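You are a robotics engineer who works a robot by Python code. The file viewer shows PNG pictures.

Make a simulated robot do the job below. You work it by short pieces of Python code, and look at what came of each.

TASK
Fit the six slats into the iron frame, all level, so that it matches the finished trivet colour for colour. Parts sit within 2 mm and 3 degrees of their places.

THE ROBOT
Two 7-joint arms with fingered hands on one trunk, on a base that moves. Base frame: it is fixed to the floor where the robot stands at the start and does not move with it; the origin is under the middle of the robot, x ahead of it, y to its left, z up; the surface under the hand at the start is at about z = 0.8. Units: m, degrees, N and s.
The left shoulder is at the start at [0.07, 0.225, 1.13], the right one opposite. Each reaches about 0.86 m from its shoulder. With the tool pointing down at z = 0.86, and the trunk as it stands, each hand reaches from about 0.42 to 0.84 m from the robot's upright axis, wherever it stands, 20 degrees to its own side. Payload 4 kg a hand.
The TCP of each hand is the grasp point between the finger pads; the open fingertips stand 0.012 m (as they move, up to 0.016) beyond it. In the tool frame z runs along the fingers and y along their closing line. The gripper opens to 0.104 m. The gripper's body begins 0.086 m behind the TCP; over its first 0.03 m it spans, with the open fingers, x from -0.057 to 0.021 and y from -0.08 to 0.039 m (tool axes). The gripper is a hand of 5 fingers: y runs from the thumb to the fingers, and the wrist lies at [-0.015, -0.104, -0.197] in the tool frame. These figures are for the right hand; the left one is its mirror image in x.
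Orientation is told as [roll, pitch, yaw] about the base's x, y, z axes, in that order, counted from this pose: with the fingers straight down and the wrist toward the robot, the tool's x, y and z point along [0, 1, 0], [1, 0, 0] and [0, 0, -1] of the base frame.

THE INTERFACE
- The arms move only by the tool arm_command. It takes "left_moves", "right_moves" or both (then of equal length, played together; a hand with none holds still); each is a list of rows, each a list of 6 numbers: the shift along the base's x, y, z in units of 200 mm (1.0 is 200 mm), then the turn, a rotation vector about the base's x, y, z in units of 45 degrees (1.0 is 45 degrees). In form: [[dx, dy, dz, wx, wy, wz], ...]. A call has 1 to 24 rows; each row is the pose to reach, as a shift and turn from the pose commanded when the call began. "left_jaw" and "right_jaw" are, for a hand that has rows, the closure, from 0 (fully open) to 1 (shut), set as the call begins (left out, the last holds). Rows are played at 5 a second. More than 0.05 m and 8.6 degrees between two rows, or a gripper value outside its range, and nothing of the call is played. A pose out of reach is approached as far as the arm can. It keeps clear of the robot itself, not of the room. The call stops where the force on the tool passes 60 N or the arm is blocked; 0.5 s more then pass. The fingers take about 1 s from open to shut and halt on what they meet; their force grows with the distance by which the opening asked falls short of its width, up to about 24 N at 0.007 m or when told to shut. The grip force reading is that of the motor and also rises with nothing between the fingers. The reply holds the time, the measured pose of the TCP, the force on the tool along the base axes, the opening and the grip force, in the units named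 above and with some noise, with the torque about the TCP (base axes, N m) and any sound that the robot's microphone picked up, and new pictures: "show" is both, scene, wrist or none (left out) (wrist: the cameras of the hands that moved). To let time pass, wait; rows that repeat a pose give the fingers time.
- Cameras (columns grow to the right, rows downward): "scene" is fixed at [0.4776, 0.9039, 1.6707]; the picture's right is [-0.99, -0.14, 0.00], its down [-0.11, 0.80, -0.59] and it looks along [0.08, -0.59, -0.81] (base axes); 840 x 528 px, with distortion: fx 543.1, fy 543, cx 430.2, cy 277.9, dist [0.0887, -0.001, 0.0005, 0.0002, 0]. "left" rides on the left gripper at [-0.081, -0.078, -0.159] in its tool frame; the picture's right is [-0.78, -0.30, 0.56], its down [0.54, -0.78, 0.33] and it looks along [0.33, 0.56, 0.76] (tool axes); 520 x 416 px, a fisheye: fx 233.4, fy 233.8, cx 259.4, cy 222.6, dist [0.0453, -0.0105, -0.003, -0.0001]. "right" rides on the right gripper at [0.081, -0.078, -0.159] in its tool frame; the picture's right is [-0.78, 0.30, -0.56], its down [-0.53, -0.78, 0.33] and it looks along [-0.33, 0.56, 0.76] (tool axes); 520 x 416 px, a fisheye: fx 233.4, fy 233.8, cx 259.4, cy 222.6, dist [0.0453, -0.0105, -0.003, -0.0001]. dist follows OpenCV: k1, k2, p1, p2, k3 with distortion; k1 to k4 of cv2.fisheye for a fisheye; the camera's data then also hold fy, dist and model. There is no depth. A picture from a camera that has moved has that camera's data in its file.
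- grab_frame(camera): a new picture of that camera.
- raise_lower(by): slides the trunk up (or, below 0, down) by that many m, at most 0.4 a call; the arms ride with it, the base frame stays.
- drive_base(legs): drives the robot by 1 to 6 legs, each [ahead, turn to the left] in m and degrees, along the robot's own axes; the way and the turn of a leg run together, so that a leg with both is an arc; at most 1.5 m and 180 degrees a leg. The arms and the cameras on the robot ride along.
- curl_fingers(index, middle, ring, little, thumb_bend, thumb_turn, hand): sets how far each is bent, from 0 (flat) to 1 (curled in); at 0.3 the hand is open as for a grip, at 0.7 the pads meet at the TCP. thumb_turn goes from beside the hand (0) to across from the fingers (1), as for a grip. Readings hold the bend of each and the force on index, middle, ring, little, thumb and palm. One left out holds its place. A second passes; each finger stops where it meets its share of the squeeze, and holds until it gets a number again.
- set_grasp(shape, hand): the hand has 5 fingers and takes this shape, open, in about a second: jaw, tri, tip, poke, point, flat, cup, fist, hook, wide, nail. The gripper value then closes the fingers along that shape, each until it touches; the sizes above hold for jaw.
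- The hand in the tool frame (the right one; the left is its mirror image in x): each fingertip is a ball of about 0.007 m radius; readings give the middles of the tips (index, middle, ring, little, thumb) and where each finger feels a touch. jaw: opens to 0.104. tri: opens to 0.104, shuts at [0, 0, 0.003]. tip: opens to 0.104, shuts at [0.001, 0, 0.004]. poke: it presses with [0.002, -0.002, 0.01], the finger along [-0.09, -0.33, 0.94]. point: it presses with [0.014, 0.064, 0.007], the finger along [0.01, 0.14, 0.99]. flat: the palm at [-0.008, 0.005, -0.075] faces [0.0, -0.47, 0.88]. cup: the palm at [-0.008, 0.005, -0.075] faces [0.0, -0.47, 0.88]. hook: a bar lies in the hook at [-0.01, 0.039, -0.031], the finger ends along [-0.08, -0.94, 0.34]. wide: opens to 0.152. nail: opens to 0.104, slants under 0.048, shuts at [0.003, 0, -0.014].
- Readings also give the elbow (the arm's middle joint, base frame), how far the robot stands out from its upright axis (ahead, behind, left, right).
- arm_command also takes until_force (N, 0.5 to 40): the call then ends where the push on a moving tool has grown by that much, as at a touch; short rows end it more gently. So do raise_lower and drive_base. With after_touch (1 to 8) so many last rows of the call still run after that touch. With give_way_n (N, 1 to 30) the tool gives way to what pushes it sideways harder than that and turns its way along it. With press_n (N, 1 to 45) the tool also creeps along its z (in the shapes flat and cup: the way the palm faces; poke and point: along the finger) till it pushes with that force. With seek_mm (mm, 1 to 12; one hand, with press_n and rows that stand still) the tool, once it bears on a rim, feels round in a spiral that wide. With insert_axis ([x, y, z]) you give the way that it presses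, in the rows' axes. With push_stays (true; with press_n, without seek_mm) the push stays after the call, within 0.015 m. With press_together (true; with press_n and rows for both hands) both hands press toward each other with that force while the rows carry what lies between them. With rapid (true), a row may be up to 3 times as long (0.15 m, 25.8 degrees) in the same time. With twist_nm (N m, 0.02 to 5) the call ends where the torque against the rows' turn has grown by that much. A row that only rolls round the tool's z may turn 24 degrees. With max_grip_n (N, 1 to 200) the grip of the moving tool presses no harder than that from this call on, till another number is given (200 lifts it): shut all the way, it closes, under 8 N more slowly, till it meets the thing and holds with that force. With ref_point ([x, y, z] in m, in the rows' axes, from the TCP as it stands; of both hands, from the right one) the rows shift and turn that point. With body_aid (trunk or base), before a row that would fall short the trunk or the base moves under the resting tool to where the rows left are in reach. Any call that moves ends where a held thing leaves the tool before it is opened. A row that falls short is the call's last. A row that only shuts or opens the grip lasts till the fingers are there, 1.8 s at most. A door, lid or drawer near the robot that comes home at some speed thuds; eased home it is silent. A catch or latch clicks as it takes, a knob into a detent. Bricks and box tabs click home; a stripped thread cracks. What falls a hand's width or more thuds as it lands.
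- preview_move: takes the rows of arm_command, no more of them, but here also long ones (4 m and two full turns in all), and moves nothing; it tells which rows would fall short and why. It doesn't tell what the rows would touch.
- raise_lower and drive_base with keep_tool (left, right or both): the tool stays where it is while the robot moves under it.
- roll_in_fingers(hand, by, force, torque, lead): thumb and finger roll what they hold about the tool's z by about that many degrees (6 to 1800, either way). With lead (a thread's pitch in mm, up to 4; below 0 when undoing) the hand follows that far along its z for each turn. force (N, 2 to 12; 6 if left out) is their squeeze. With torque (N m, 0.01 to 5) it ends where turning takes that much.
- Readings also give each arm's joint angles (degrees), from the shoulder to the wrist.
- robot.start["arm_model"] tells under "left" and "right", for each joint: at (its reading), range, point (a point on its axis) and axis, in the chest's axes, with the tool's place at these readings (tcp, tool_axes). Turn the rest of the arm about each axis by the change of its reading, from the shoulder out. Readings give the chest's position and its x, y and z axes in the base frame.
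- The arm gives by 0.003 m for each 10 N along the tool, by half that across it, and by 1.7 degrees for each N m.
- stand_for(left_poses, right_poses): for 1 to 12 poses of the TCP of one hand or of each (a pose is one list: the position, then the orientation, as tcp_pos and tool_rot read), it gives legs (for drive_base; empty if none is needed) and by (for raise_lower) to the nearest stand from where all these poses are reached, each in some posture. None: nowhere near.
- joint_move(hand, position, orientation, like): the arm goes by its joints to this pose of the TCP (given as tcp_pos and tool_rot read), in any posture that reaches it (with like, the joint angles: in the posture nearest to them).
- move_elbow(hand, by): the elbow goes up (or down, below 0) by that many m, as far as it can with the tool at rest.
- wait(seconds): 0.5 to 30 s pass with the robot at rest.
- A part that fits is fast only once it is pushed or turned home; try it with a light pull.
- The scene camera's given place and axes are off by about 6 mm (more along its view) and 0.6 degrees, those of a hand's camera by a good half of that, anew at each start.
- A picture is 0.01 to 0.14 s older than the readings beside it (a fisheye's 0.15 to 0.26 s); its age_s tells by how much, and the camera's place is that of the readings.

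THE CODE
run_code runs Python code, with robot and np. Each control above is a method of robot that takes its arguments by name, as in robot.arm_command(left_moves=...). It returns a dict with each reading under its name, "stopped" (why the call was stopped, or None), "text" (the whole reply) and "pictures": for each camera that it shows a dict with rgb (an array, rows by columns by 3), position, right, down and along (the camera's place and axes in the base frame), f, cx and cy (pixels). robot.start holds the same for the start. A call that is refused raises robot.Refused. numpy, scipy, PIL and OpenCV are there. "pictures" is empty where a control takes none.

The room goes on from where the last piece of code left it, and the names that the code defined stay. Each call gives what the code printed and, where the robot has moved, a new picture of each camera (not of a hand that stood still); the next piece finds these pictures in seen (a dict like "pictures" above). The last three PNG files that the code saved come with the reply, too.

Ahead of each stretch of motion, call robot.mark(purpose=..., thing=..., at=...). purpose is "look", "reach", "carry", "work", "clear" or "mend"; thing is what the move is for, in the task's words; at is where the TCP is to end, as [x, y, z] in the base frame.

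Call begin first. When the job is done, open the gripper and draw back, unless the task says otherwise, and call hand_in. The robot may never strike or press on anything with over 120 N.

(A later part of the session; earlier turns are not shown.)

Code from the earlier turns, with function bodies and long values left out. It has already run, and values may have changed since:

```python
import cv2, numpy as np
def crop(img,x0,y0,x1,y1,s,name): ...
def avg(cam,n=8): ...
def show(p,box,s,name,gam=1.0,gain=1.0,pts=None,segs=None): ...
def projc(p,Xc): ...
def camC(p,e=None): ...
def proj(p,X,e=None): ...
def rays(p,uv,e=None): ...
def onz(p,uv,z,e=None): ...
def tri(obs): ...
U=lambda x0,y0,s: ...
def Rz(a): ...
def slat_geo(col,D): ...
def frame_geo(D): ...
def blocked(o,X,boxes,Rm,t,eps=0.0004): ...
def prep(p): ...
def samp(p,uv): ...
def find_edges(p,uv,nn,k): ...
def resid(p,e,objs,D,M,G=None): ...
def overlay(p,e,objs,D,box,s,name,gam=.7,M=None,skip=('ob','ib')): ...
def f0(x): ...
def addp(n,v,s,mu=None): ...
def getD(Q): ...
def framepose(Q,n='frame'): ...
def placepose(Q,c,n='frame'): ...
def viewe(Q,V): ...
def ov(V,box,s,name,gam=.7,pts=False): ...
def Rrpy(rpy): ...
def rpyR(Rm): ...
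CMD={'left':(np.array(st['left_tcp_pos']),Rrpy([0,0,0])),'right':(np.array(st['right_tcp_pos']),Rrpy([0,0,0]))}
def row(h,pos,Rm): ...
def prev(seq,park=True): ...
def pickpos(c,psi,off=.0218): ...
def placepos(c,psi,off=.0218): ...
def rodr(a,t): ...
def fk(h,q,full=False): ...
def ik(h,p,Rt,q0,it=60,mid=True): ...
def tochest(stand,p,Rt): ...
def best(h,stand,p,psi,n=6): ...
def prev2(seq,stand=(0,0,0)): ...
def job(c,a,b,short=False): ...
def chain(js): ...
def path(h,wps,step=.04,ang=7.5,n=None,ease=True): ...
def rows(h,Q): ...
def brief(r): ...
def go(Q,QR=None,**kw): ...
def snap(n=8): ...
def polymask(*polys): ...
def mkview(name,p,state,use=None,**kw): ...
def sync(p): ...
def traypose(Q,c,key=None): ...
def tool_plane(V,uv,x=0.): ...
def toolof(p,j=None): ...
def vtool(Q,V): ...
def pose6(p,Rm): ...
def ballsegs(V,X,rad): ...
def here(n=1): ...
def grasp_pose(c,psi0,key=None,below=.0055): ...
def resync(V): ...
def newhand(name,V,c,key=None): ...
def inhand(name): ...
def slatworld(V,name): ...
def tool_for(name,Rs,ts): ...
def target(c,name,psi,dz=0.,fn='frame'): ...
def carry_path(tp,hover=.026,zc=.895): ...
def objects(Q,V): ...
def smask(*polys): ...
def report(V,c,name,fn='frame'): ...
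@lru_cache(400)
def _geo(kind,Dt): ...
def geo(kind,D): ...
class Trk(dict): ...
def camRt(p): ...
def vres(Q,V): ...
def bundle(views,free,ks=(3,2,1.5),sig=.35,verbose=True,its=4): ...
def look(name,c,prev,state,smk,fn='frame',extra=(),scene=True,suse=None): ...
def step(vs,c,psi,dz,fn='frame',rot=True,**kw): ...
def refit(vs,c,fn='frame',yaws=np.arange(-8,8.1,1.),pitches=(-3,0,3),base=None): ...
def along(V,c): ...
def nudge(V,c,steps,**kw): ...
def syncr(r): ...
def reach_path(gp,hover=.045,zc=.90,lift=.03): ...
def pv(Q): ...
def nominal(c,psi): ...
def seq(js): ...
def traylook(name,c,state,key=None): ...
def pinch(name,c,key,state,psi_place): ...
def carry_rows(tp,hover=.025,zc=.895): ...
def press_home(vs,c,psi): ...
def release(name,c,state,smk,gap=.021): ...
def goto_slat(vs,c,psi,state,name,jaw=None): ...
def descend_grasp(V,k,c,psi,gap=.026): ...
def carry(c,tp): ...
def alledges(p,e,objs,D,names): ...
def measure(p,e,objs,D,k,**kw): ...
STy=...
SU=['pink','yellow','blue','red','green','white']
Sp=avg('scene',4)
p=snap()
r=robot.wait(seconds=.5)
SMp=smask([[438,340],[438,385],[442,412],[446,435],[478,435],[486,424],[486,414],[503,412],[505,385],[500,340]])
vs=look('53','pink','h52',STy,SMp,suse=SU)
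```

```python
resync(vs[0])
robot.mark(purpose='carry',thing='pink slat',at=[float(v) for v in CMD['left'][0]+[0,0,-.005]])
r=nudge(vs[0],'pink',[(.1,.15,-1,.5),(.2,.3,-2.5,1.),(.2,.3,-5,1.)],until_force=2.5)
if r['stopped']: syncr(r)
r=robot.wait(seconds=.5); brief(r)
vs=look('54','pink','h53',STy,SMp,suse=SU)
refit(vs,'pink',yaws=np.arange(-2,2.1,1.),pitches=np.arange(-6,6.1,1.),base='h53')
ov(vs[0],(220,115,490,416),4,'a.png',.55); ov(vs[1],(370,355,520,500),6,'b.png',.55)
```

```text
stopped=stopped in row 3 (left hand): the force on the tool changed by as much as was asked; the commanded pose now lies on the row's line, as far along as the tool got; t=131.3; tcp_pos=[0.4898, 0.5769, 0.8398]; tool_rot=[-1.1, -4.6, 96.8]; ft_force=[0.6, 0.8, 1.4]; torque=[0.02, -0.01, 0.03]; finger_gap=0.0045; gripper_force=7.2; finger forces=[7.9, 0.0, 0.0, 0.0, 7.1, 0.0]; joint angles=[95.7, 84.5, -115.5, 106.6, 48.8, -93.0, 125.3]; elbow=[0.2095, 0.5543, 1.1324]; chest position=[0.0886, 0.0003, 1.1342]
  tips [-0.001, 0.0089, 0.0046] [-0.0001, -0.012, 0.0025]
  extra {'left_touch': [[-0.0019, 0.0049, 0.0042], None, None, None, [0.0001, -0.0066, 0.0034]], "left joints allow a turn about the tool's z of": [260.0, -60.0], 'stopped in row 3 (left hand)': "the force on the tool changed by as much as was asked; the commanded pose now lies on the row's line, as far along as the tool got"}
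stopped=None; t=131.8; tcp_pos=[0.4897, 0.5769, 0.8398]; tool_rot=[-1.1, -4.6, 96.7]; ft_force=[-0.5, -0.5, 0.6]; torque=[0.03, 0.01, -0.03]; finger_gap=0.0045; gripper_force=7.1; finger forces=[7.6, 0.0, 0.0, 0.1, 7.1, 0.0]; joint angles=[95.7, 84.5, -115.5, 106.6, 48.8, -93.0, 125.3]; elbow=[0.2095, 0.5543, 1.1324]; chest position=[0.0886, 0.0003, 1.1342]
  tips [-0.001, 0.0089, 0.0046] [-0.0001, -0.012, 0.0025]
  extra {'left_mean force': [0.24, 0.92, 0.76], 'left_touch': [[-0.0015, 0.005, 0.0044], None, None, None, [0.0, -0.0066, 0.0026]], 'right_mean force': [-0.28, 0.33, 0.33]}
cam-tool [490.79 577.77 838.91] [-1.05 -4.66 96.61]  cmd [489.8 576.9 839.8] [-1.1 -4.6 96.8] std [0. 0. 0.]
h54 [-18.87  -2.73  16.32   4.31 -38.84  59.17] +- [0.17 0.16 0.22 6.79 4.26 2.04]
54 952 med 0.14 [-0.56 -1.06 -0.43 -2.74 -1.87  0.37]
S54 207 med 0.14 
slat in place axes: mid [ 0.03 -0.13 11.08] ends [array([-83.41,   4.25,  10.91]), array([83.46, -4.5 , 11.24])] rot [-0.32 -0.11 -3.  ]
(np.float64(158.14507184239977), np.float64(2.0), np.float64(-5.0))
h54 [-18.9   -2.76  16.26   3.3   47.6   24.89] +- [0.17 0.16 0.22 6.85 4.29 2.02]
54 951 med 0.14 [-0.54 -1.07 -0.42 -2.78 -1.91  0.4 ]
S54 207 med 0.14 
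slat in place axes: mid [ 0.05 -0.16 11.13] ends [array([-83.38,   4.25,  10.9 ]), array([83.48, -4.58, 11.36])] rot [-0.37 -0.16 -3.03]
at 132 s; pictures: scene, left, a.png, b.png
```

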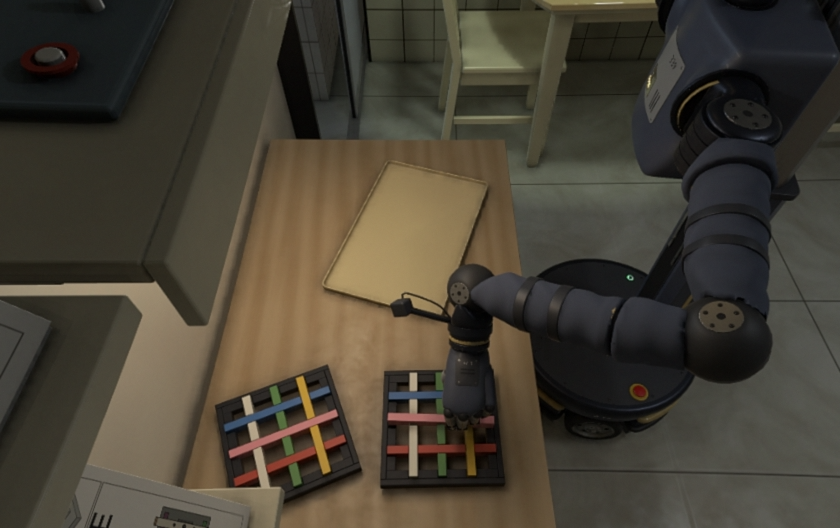

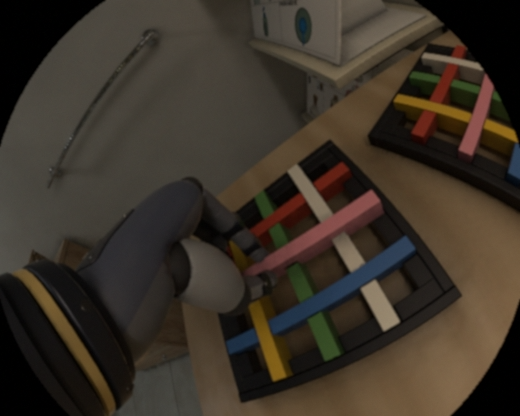

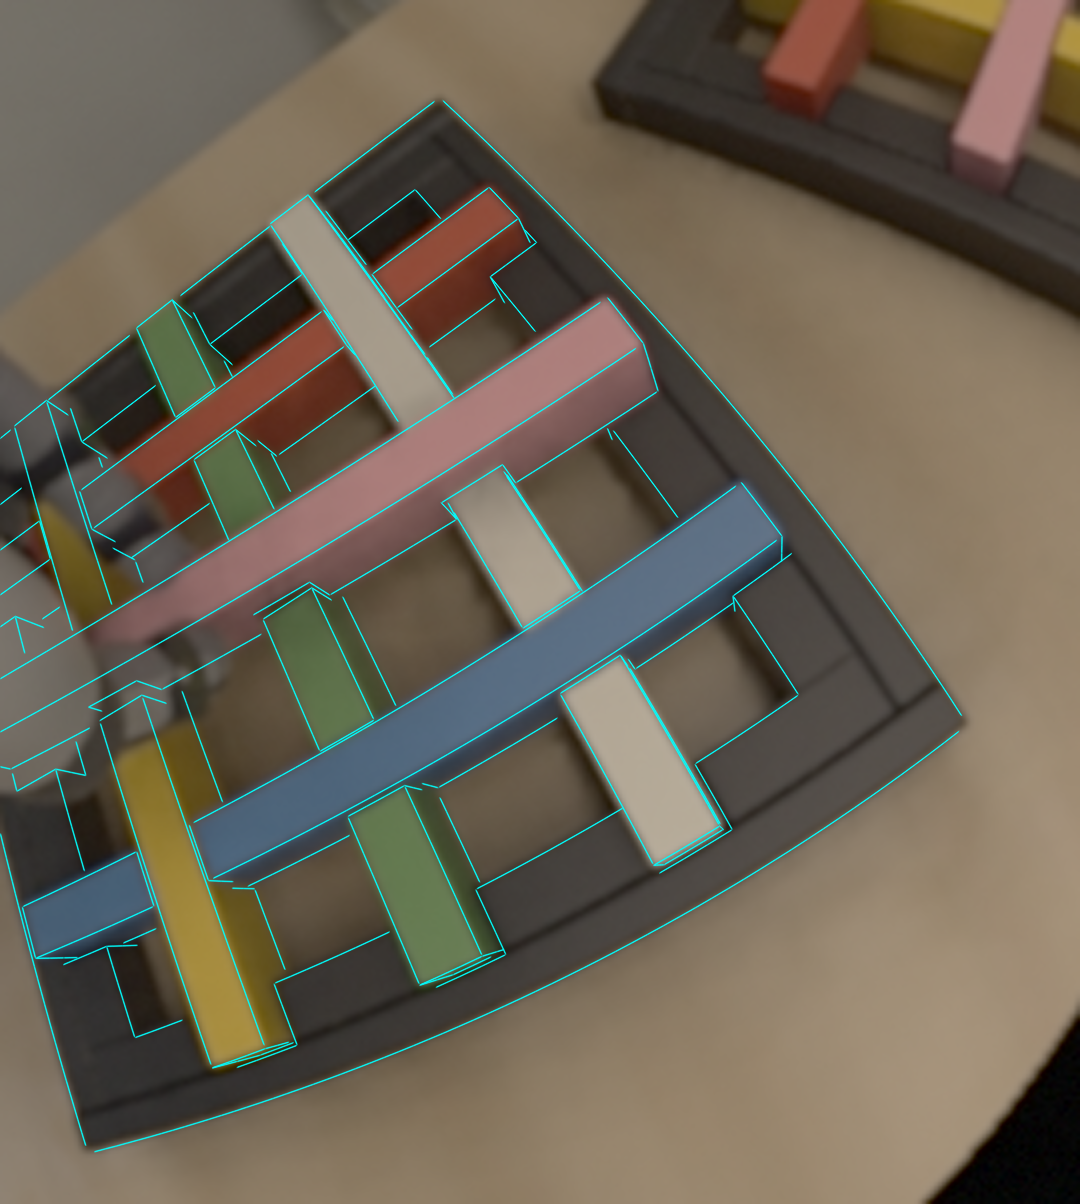

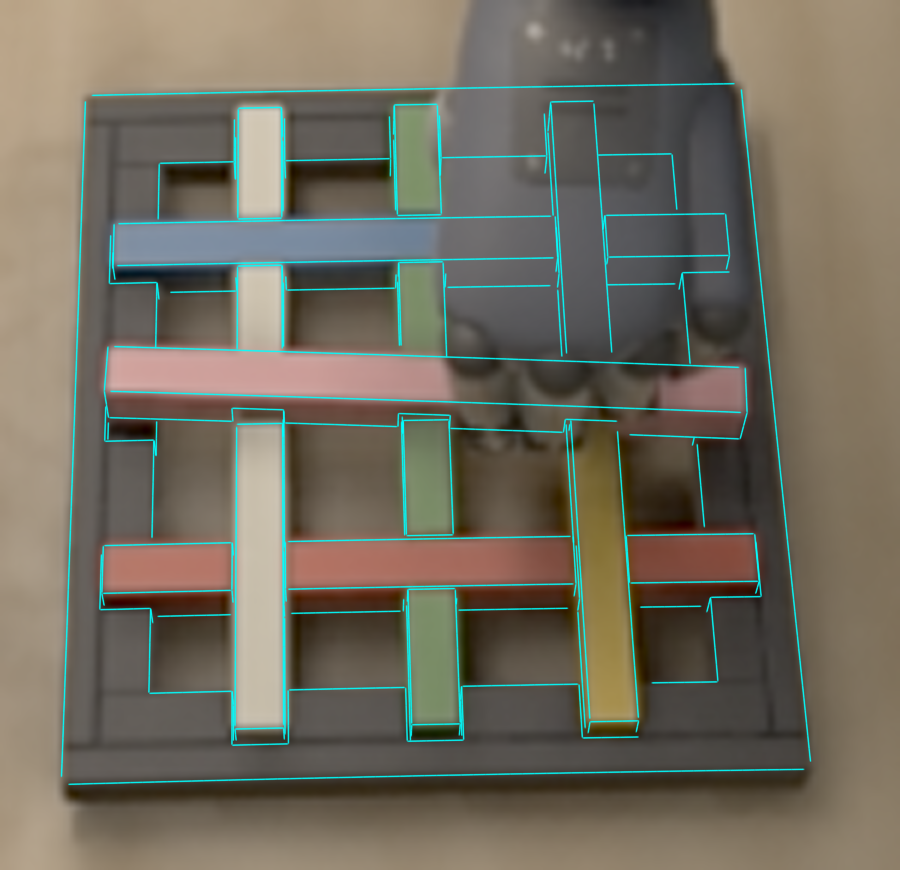

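```python
robot.mark(purpose='mend',thing='pink slat',at=[float(v) for v in target('pink','h54',100,dz=.0111)[:3]])
r=step(vs,'pink',100,.0111,prof=((.35,.35),(.7,.7),(1,1)),until_force=3)
if r['stopped']: syncr(r)
r=robot.wait(seconds=.5); brief(r)
vs=look('55','pink','h54',STy,SMp,suse=SU)
refit(vs,'pink',yaws=np.arange(-5,5.1,1.),pitches=np.arange(-4,4.1,2.),base='h54')
ov(vs[0],(220,115,490,416),4,'a.png',.55); ov(vs[1],(370,355,520,500),6,'b.png',.55)
```

```text
move [ 0.05 -0.96  0.03  0.16 -0.37  3.02]
stopped=None; t=132.9; tcp_pos=[0.4895, 0.5774, 0.8398]; tool_rot=[-0.8, -5.1, 99.9]; ft_force=[-0.1, 0.9, -0.1]; torque=[-0.03, -0.03, 0.05]; finger_gap=0.005; gripper_force=6.8; finger forces=[7.5, 0.0, 0.0, 0.0, 6.8, 0.0]; joint angles=[95.3, 83.1, -115.2, 105.5, 50.4, -95.2, 127.8]; elbow=[0.2183, 0.5538, 1.1324]; chest position=[0.0889, 0.0004, 1.1342]
  tips [-0.001, 0.0089, 0.0046] [-0.0001, -0.012, 0.0025]
  extra {'left_touch': [[-0.0017, 0.0039, 0.0038], None, None, None, [-0.0004, -0.0066, 0.0031]], "left joints allow a turn about the tool's z of": [270.0, -60.0]}
stopped=None; t=133.4; tcp_pos=[0.4895, 0.5774, 0.84]; tool_rot=[-0.8, -5.0, 99.9]; ft_force=[0.2, 0.6, -0.9]; torque=[0.03, -0.01, 0.03]; finger_gap=0.005; gripper_force=6.9; finger forces=[7.5, 0.1, 0.0, 0.0, 7.0, 0.0]; joint angles=[95.3, 83.1, -115.2, 105.5, 50.4, -95.1, 127.8]; elbow=[0.2183, 0.5538, 1.1324]; chest position=[0.0887, 0.0004, 1.1342]
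  tips [-0.001, 0.0089, 0.0046] [-0.0001, -0.012, 0.0025]
  extra {'left_mean force': [-0.02, 0.7, -0.39], 'left_touch': [[-0.0006, 0.0042, 0.0044], None, None, None, [0.0002, -0.0069, 0.0032]], 'right_mean force': [0.03, 0.43, -0.36]}
cam-tool [491.38 576.37 840.88] [-0.84 -5.03 99.58]  cmd [490.53 577.09 840.05] [-0.75 -4.95 99.74] std [0. 0. 0.]
h55 [-18.91  -3.27  16.24  -0.34   2.98  13.61] +- [0.17 0.16 0.24 7.3  4.65 2.2 ]
55 937 med 0.15 [-0.14 -0.75  1.26 -4.09 -3.85 -0.74]
S55 202 med 0.13 
slat in place axes: mid [-0.36 -0.44 11.53] ends [array([-83.9 ,   0.54,  12.04]), array([83.18, -1.43, 11.03])] rot [ 0.05  0.34 -0.68]
(np.float64(242.32108460617127), np.float64(1.0), np.float64(0.0))
h55 [-18.91  -3.28  16.23   0.03   2.99  -3.82] +- [0.17 0.17 0.24 7.37 4.68 2.21]
55 937 med 0.15 [-0.14 -0.75  1.26 -4.09 -3.86 -0.74]
S55 202 med 0.13 
slat in place axes: mid [-0.36 -0.45 11.54] ends [array([-83.9 ,   0.54,  12.04]), array([83.18, -1.44, 11.04])] rot [ 0.03  0.35 -0.68]
at 133 s; pictures: scene, left, a.png, b.png
```

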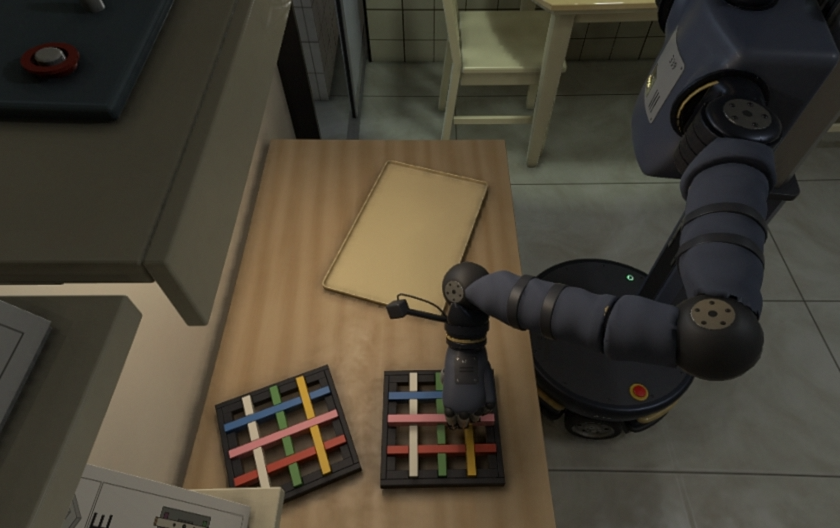

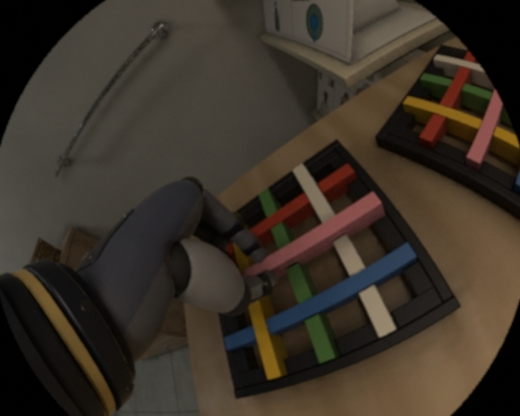

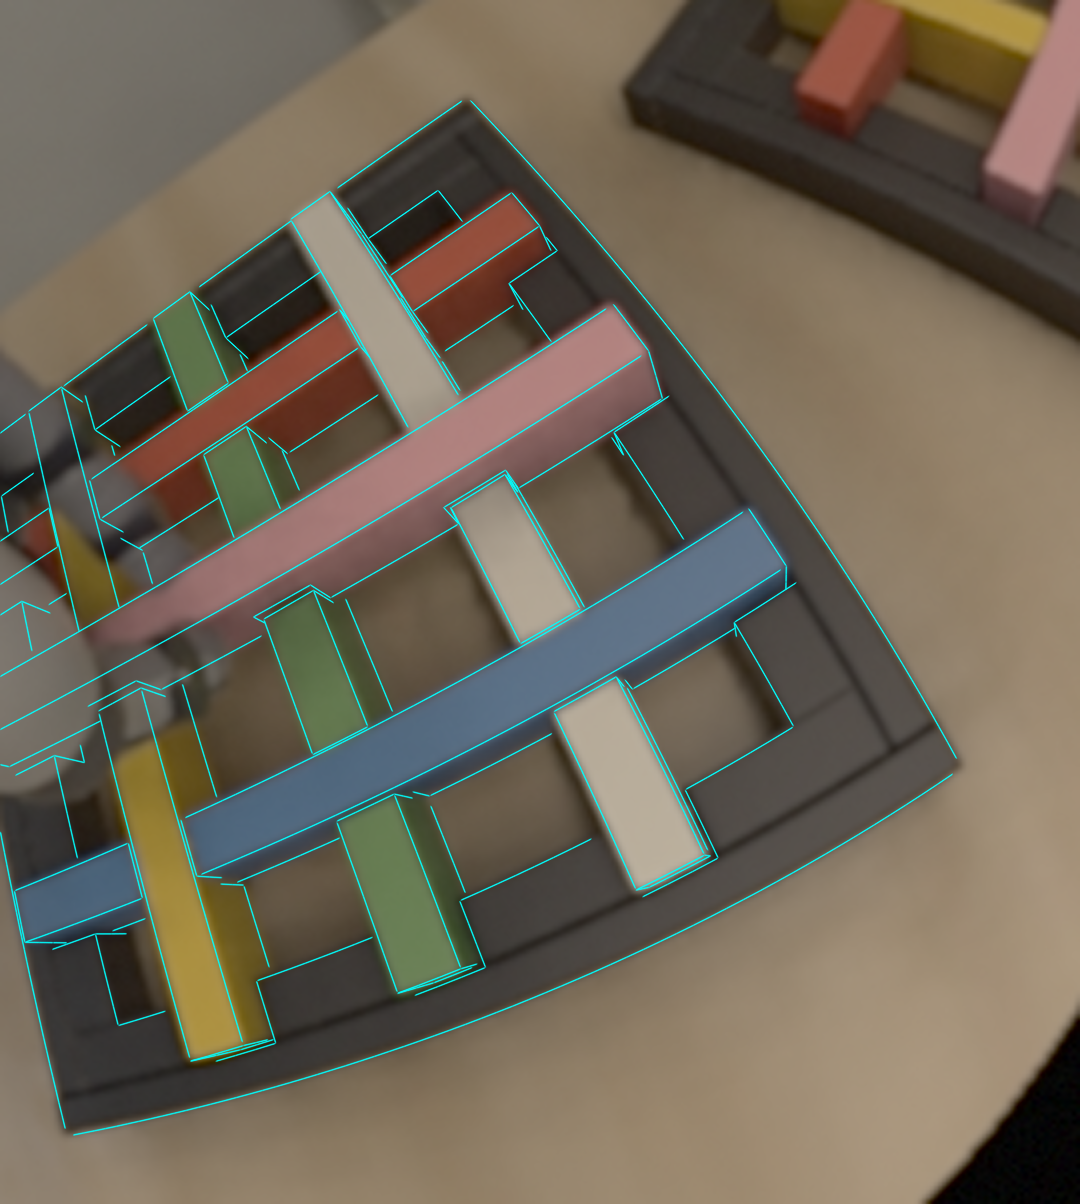

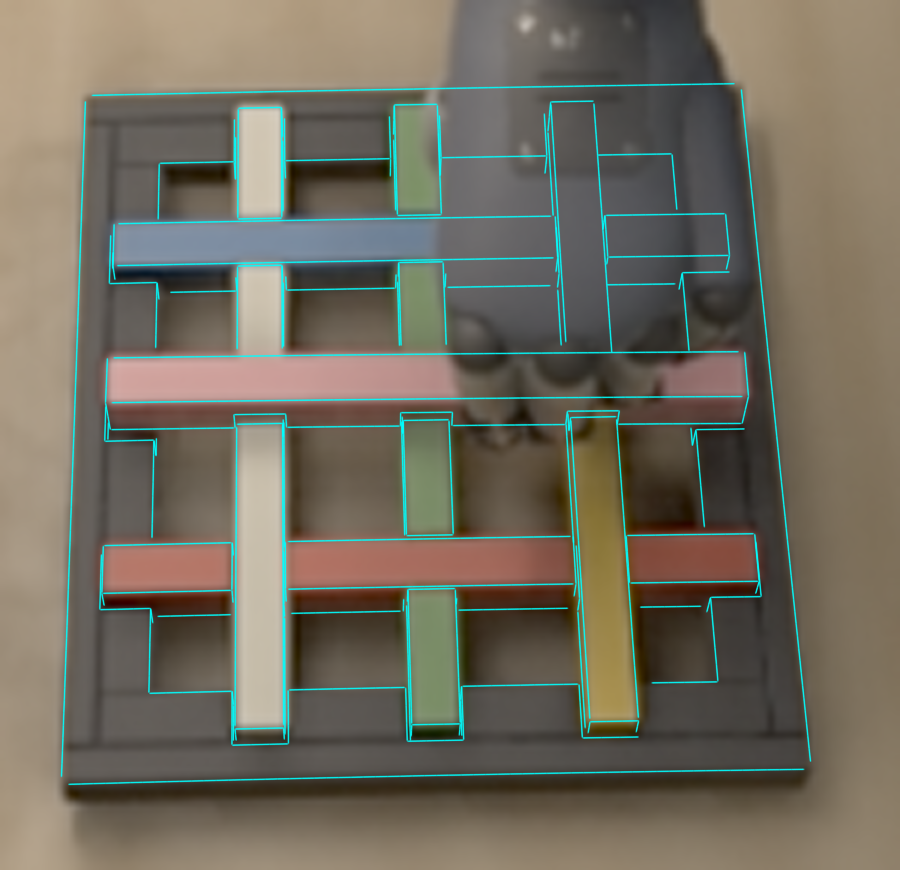

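```python
resync(vs[0])
robot.mark(purpose='carry',thing='pink slat',at=[float(v) for v in CMD['left'][0]+[0,0,-.005]])
r=nudge(vs[0],'pink',[(.2,.2,-.3,.65),(.2,.2,-1.2,.7),(.2,.2,-3,.7),(.2,.2,-5,.7)],until_force=2.5)
if r['stopped']: syncr(r)
r=robot.wait(seconds=.5); brief(r)
vs=look('56','pink','h55',STy,SMp,suse=SU)
refit(vs,'pink',yaws=np.arange(-4,4.1,1.),pitches=np.arange(-4,4.1,2.),base='h55')
ov(vs[0],(220,115,490,416),4,'a.png',.55); ov(vs[1],(370,355,520,500),6,'b.png',.55)
```

```text
stopped=None; t=134.5; tcp_pos=[0.4914, 0.5766, 0.8342]; tool_rot=[-0.9, -5.1, 100.4]; ft_force=[0.4, 0.8, 0.7]; torque=[0.0, -0.05, 0.07]; finger_gap=0.005; gripper_force=7.0; finger forces=[7.3, 0.0, 0.0, 0.0, 7.4, 0.1]; joint angles=[94.6, 82.6, -115.4, 104.9, 50.5, -94.6, 128.6]; elbow=[0.2189, 0.5495, 1.13]; chest position=[0.0886, 0.0003, 1.1342]
  tips [-0.001, 0.0089, 0.0046] [-0.0001, -0.012, 0.0025]
  extra {'left_touch': [[-0.0006, 0.0046, 0.003], None, None, None, [-0.0001, -0.0075, 0.0028]], "left joints allow a turn about the tool's z of": [270.0, -60.0]}
stopped=None; t=135.0; tcp_pos=[0.4914, 0.5766, 0.8342]; tool_rot=[-0.9, -5.1, 100.4]; ft_force=[-1.0, 0.2, 0.0]; torque=[0.02, -0.04, 0.04]; finger_gap=0.005; gripper_force=7.0; finger forces=[7.6, 0.1, 0.0, 0.0, 7.4, 0.1]; joint angles=[94.6, 82.6, -115.4, 104.9, 50.5, -94.6, 128.6]; elbow=[0.2189, 0.5495, 1.13]; chest position=[0.0886, 0.0003, 1.1342]
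  tips [-0.001, 0.0089, 0.0046] [-0.0001, -0.012, 0.0025]
  extra {'left_mean force': [-0.26, 0.31, 0.35], 'left_touch': [[-0.0006, 0.0042, 0.0042], None, None, None, [-0.0004, -0.0082, 0.0029]], 'right_mean force': [-0.25, -0.18, 0.03]}
cam-tool [492.52 575.68 834.44] [ -0.91  -4.94 100.31]  cmd [490.36 577.29 835.54] [ -0.64  -4.97 100.51] std [0. 0. 0.]
h56 [-19.63  -3.56  15.41  12.77 -53.12   6.33] +- [0.17 0.17 0.22 7.63 4.38 2.14]
56 963 med 0.14 [-2.19 -1.15  1.01 -1.07 -2.84  1.52]
S56 208 med 0.13 
slat in place axes: mid [ 0.42 -0.41  7.53] ends [array([-83.02,   0.73,   3.54]), array([83.87, -1.56, 11.52])] rot [-0.69 -2.74 -0.78]
(np.float64(220.14006414933846), np.float64(0.0), np.float64(-2.0))
h56 [-19.65  -3.57  15.41  13.17 -18.99   6.77] +- [0.16 0.17 0.22 7.73 4.39 2.15]
56 963 med 0.14 [-2.19 -1.15  1.02 -1.09 -2.86  1.52]
S56 208 med 0.13 
slat in place axes: mid [ 0.44 -0.43  7.53] ends [array([-83.  ,   0.73,   3.48]), array([83.89, -1.59, 11.58])] rot [-0.72 -2.78 -0.8 ]
at 135 s; pictures: scene, left, a.png, b.png
```

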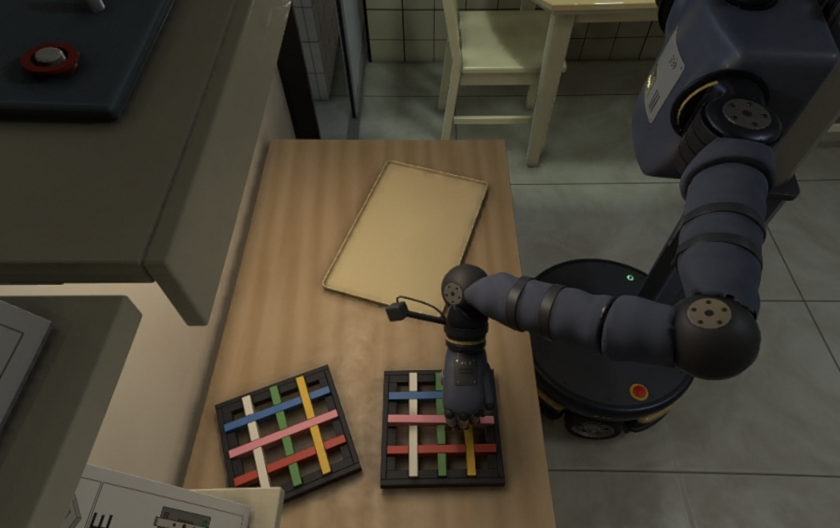

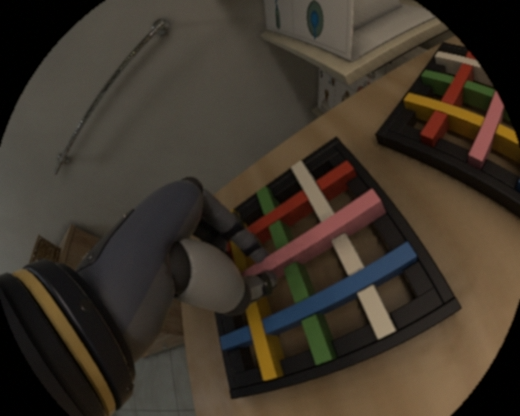

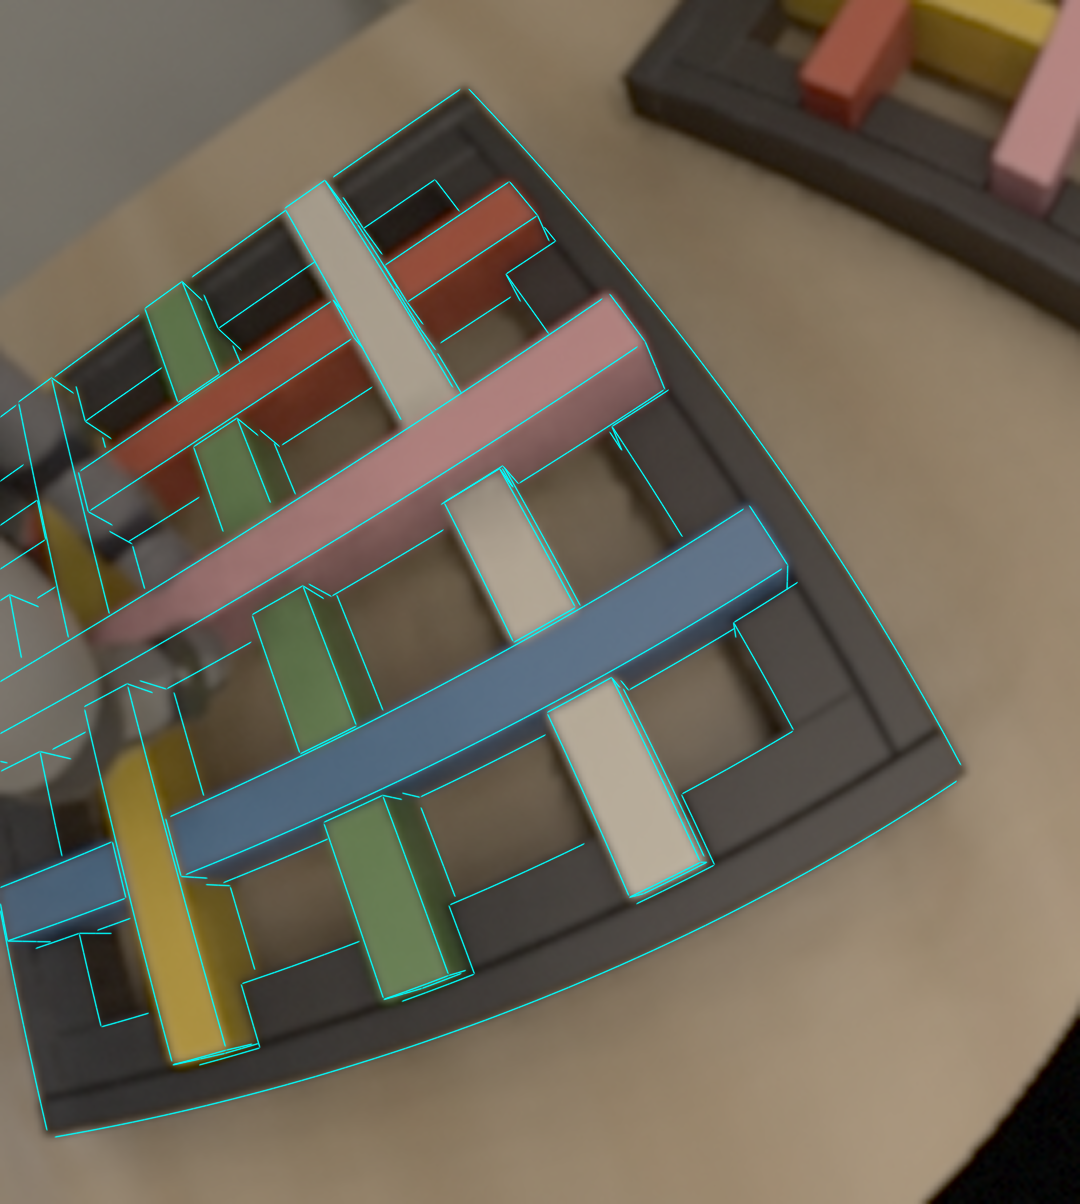

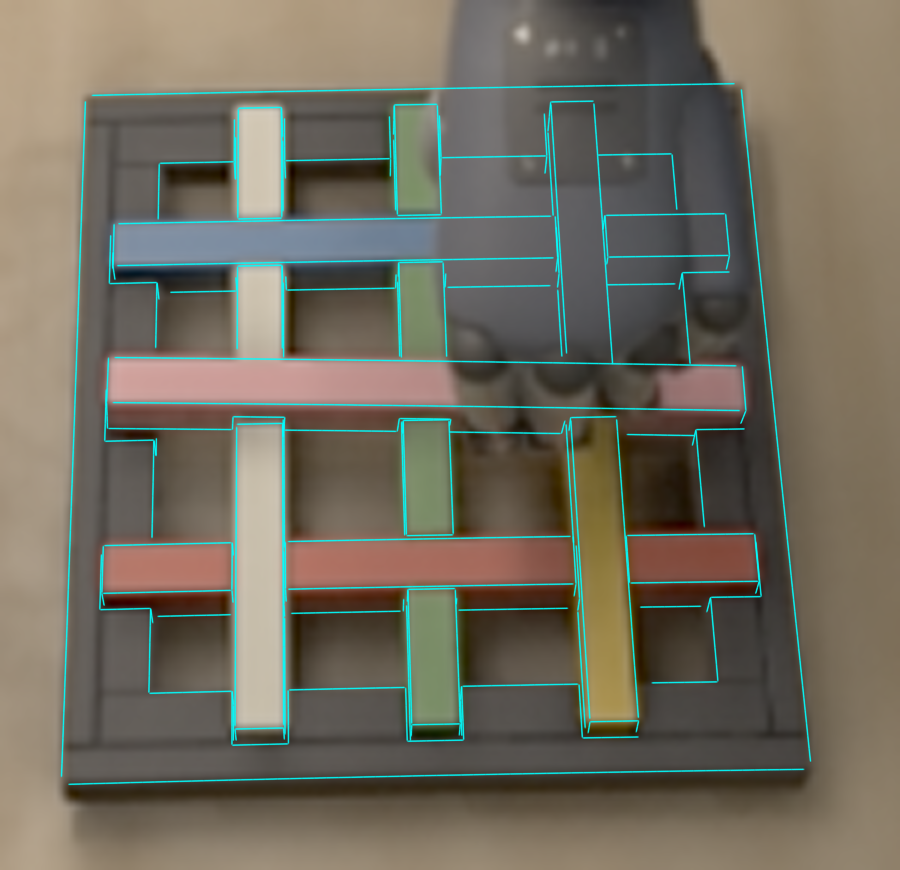

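```python
resync(vs[0])
robot.mark(purpose='mend',thing='pink slat',at=[float(v) for v in CMD['left'][0]+[-.0007,.0008,-.004]])
r=nudge(vs[0],'pink',[(-.6,.9,0,.7),(-.6,1.0,-.5,.8),(-.6,1.0,-2,.8),(-.6,.9,-4,.8)],until_force=2.5)
if r['stopped']: syncr(r)
r=robot.wait(seconds=.5); brief(r)
SMp=smask([[438,340],[438,385],[442,412],[446,437],[478,437],[486,426],[484,415],[503,412],[505,385],[500,340]])
vs=look('57','pink','h56',STy,SMp,suse=SU)
refit(vs,'pink',yaws=np.arange(-3,3.1,1.),pitches=np.arange(-6,6.1,1.),base='h56')
ov(vs[0],(220,115,490,416),4,'a.png',.55); ov(vs[1],(370,355,520,500),6,'b.png',.55)
```

```text
stopped=None; t=136.1; tcp_pos=[0.49, 0.5781, 0.8302]; tool_rot=[-0.7, -5.0, 101.4]; ft_force=[-0.4, 0.7, 0.7]; torque=[0.01, 0.0, 0.01]; finger_gap=0.0052; gripper_force=7.2; finger forces=[8.1, 0.0, 0.0, 0.0, 8.1, 0.0]; joint angles=[94.0, 82.1, -115.4, 104.2, 50.9, -94.5, 129.7]; elbow=[0.2241, 0.5498, 1.1329]; chest position=[0.0887, 0.0004, 1.1342]
  tips [-0.0006, 0.0065, 0.0042] [0.0, -0.0133, 0.0026]
  extra {'left_touch': [[-0.0012, 0.0041, 0.0036], None, None, None, [-0.0003, -0.0084, 0.0029]], "left joints allow a turn about the tool's z of": [270.0, -60.0]}
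stopped=None; t=136.6; tcp_pos=[0.49, 0.5781, 0.8303]; tool_rot=[-0.7, -5.0, 101.4]; ft_force=[1.1, 0.6, -0.9]; torque=[-0.01, 0.01, 0.03]; finger_gap=0.0052; gripper_force=6.8; finger forces=[8.1, 0.0, 0.0, 0.0, 8.1, 0.0]; joint angles=[94.0, 82.1, -115.4, 104.2, 50.9, -94.5, 129.7]; elbow=[0.2241, 0.5498, 1.1329]; chest position=[0.0887, 0.0004, 1.1342]
  tips [-0.0006, 0.0065, 0.0042] [0.0, -0.0133, 0.0026]
  extra {'left_mean force': [0.33, -0.03, -0.35], 'left_touch': [[-0.0013, 0.004, 0.0032], None, None, None, [-0.0002, -0.0074, 0.0031]], 'right_mean force': [0.01, -0.15, 0.1]}
cam-tool [491.52 576.56 831.53] [ -0.74  -4.91 101.19]  cmd [489.44 578.07 831.71] [ -0.72  -4.95 101.14] std [0. 0. 0.]
h57 [-18.87  -3.85  16.51 -40.33  61.23  13.31] +- [ 0.18  0.23  0.23 11.67  4.57  2.14]
57 988 med 0.16 [-0.42 -0.92  1.51 -1.32 -4.28 -0.75]
S57 204 med 0.11 
slat in place axes: mid [-0.25  0.49  2.09] ends [array([-83.78,   0.84,   3.51]), array([83.29,  0.15,  0.66])] rot [ 1.57  0.98 -0.24]
(np.float64(195.74902856659696), np.float64(1.0), np.float64(4.0))
h57 [-18.84  -3.79  16.54 -42.94  -8.02  -2.89] +- [ 0.18  0.24  0.23 12.13  4.59  2.12]
57 988 med 0.16 [-0.43 -0.92  1.51 -1.31 -4.25 -0.77]
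S57 204 med 0.1 
slat in place axes: mid [-0.27  0.55  2.07] ends [array([-83.81,   0.87,   3.57]), array([83.26,  0.23,  0.57])] rot [ 1.72  1.03 -0.22]
at 137 s; pictures: scene, left, a.png, b.png
```

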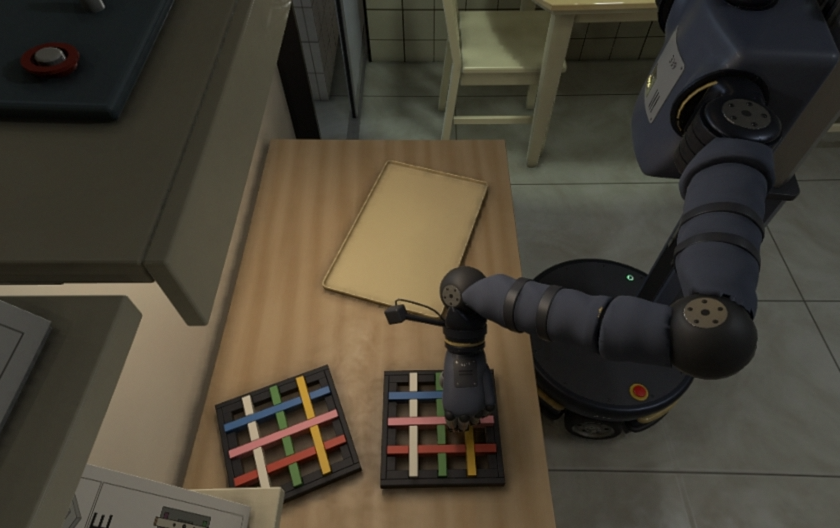

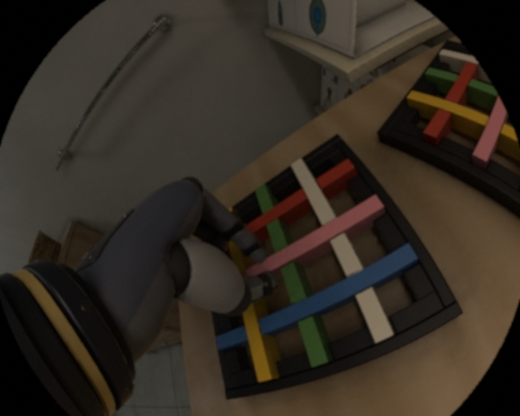

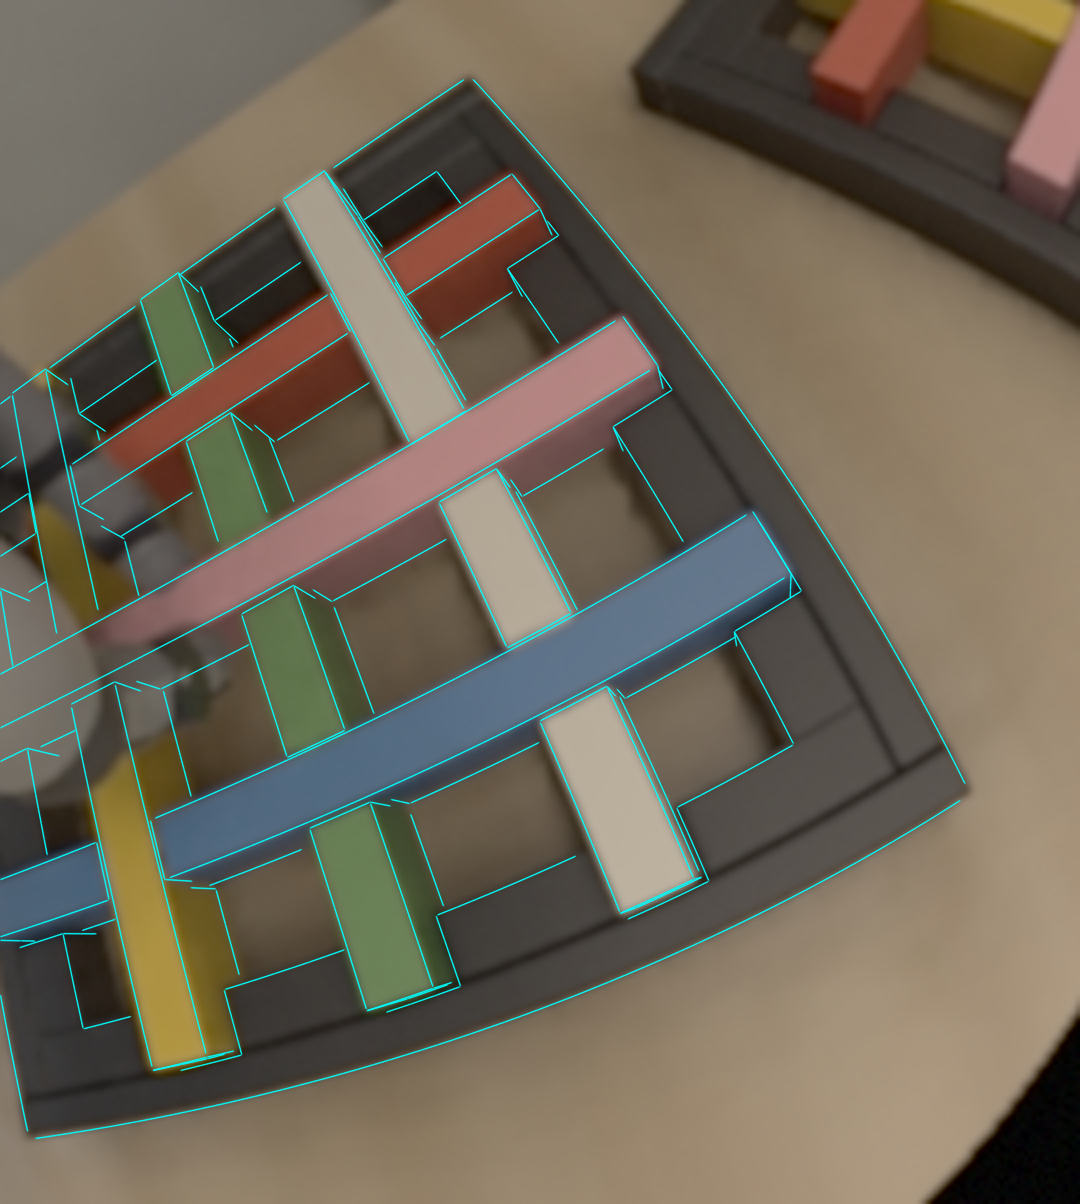

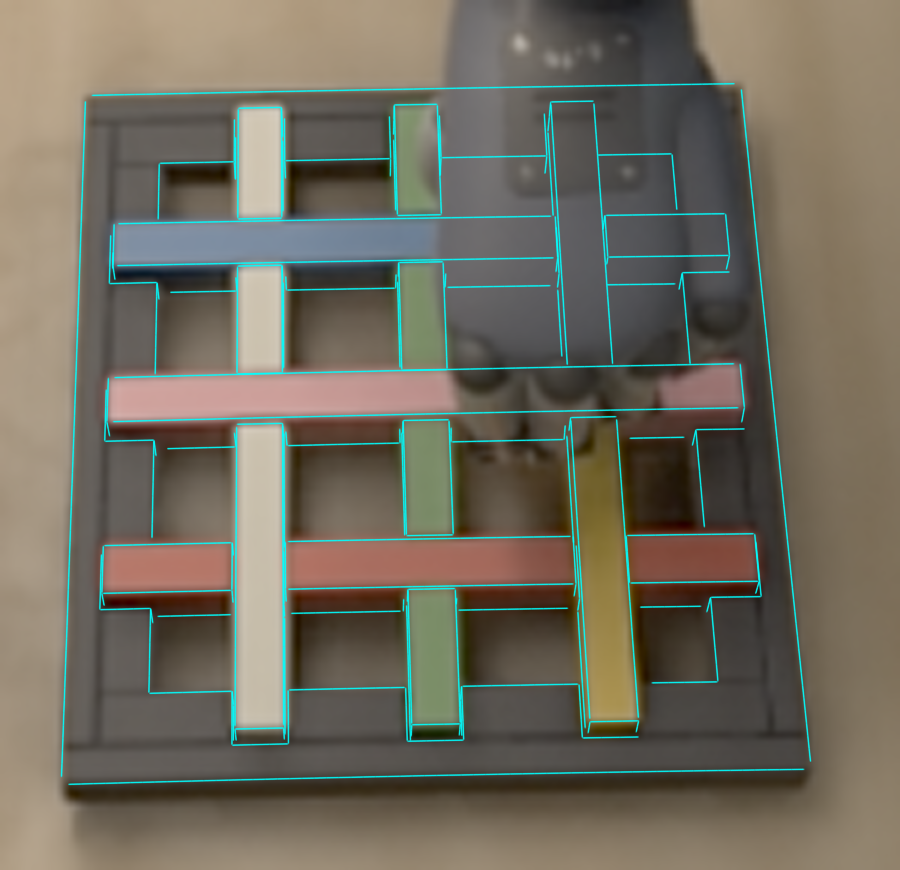

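```python
r=press_home(vs,'pink',100)
vs=look('58','pink','h57',STy,SMp,suse=SU)
ov(vs[0],(220,115,490,416),4,'a.png',.55); ov(vs[1],(370,355,520,500),6,'b.png',.55)
```

```text
move [ 0.37 -0.49 -5.07  0.    0.    0.  ]
stopped=stopped in row 4 (left hand): the force on the tool changed by as much as was asked; the commanded pose now lies on the row's line, as far along as the tool got; t=138.1; tcp_pos=[0.4908, 0.5776, 0.8283]; tool_rot=[-0.7, -5.0, 101.4]; ft_force=[-0.7, 1.1, 1.0]; torque=[-0.01, 0.0, -0.01]; finger_gap=0.0055; gripper_force=6.7; finger forces=[8.4, 0.0, 0.1, 0.0, 7.8, 0.0]; joint angles=[93.5, 81.9, -115.4, 104.0, 50.9, -94.2, 130.0]; elbow=[0.2242, 0.5481, 1.13]; chest position=[0.0885, 0.0002, 1.1342]
  tips [-0.0006, 0.0065, 0.0042] [0.0, -0.0133, 0.0026]
  extra {'left_touch': [[-0.0008, 0.0044, 0.0043], None, None, None, [0.0002, -0.0079, 0.0034]], "left joints allow a turn about the tool's z of": [270.0, -60.0], 'stopped in row 4 (left hand)': "the force on the tool changed by as much as was asked; the commanded pose now lies on the row's line, as far along as the tool got"}
cam-tool [490.79 576.98 828.81] [ -0.77  -4.99 101.25]  cmd [490.8 577.6 828.3] [ -0.7  -5.  101.4] std [0. 0. 0.]
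h58 [-19.    -3.65  15.63   0.65 -20.24  -3.32] +- [ 0.18  0.26  0.24 12.63  4.66  2.25]
58 1006 med 0.18 [ 0.24 -1.07  0.81 -2.83 -3.29  0.68]
S58 201 med 0.1 
slat in place axes: mid [0.03 0.38 0.29] ends [array([-83.52,   0.54,   0.09]), array([83.58,  0.22,  0.49])] rot [ 1.65 -0.14 -0.11]
at 138 s; pictures: scene, a.png, b.png
```

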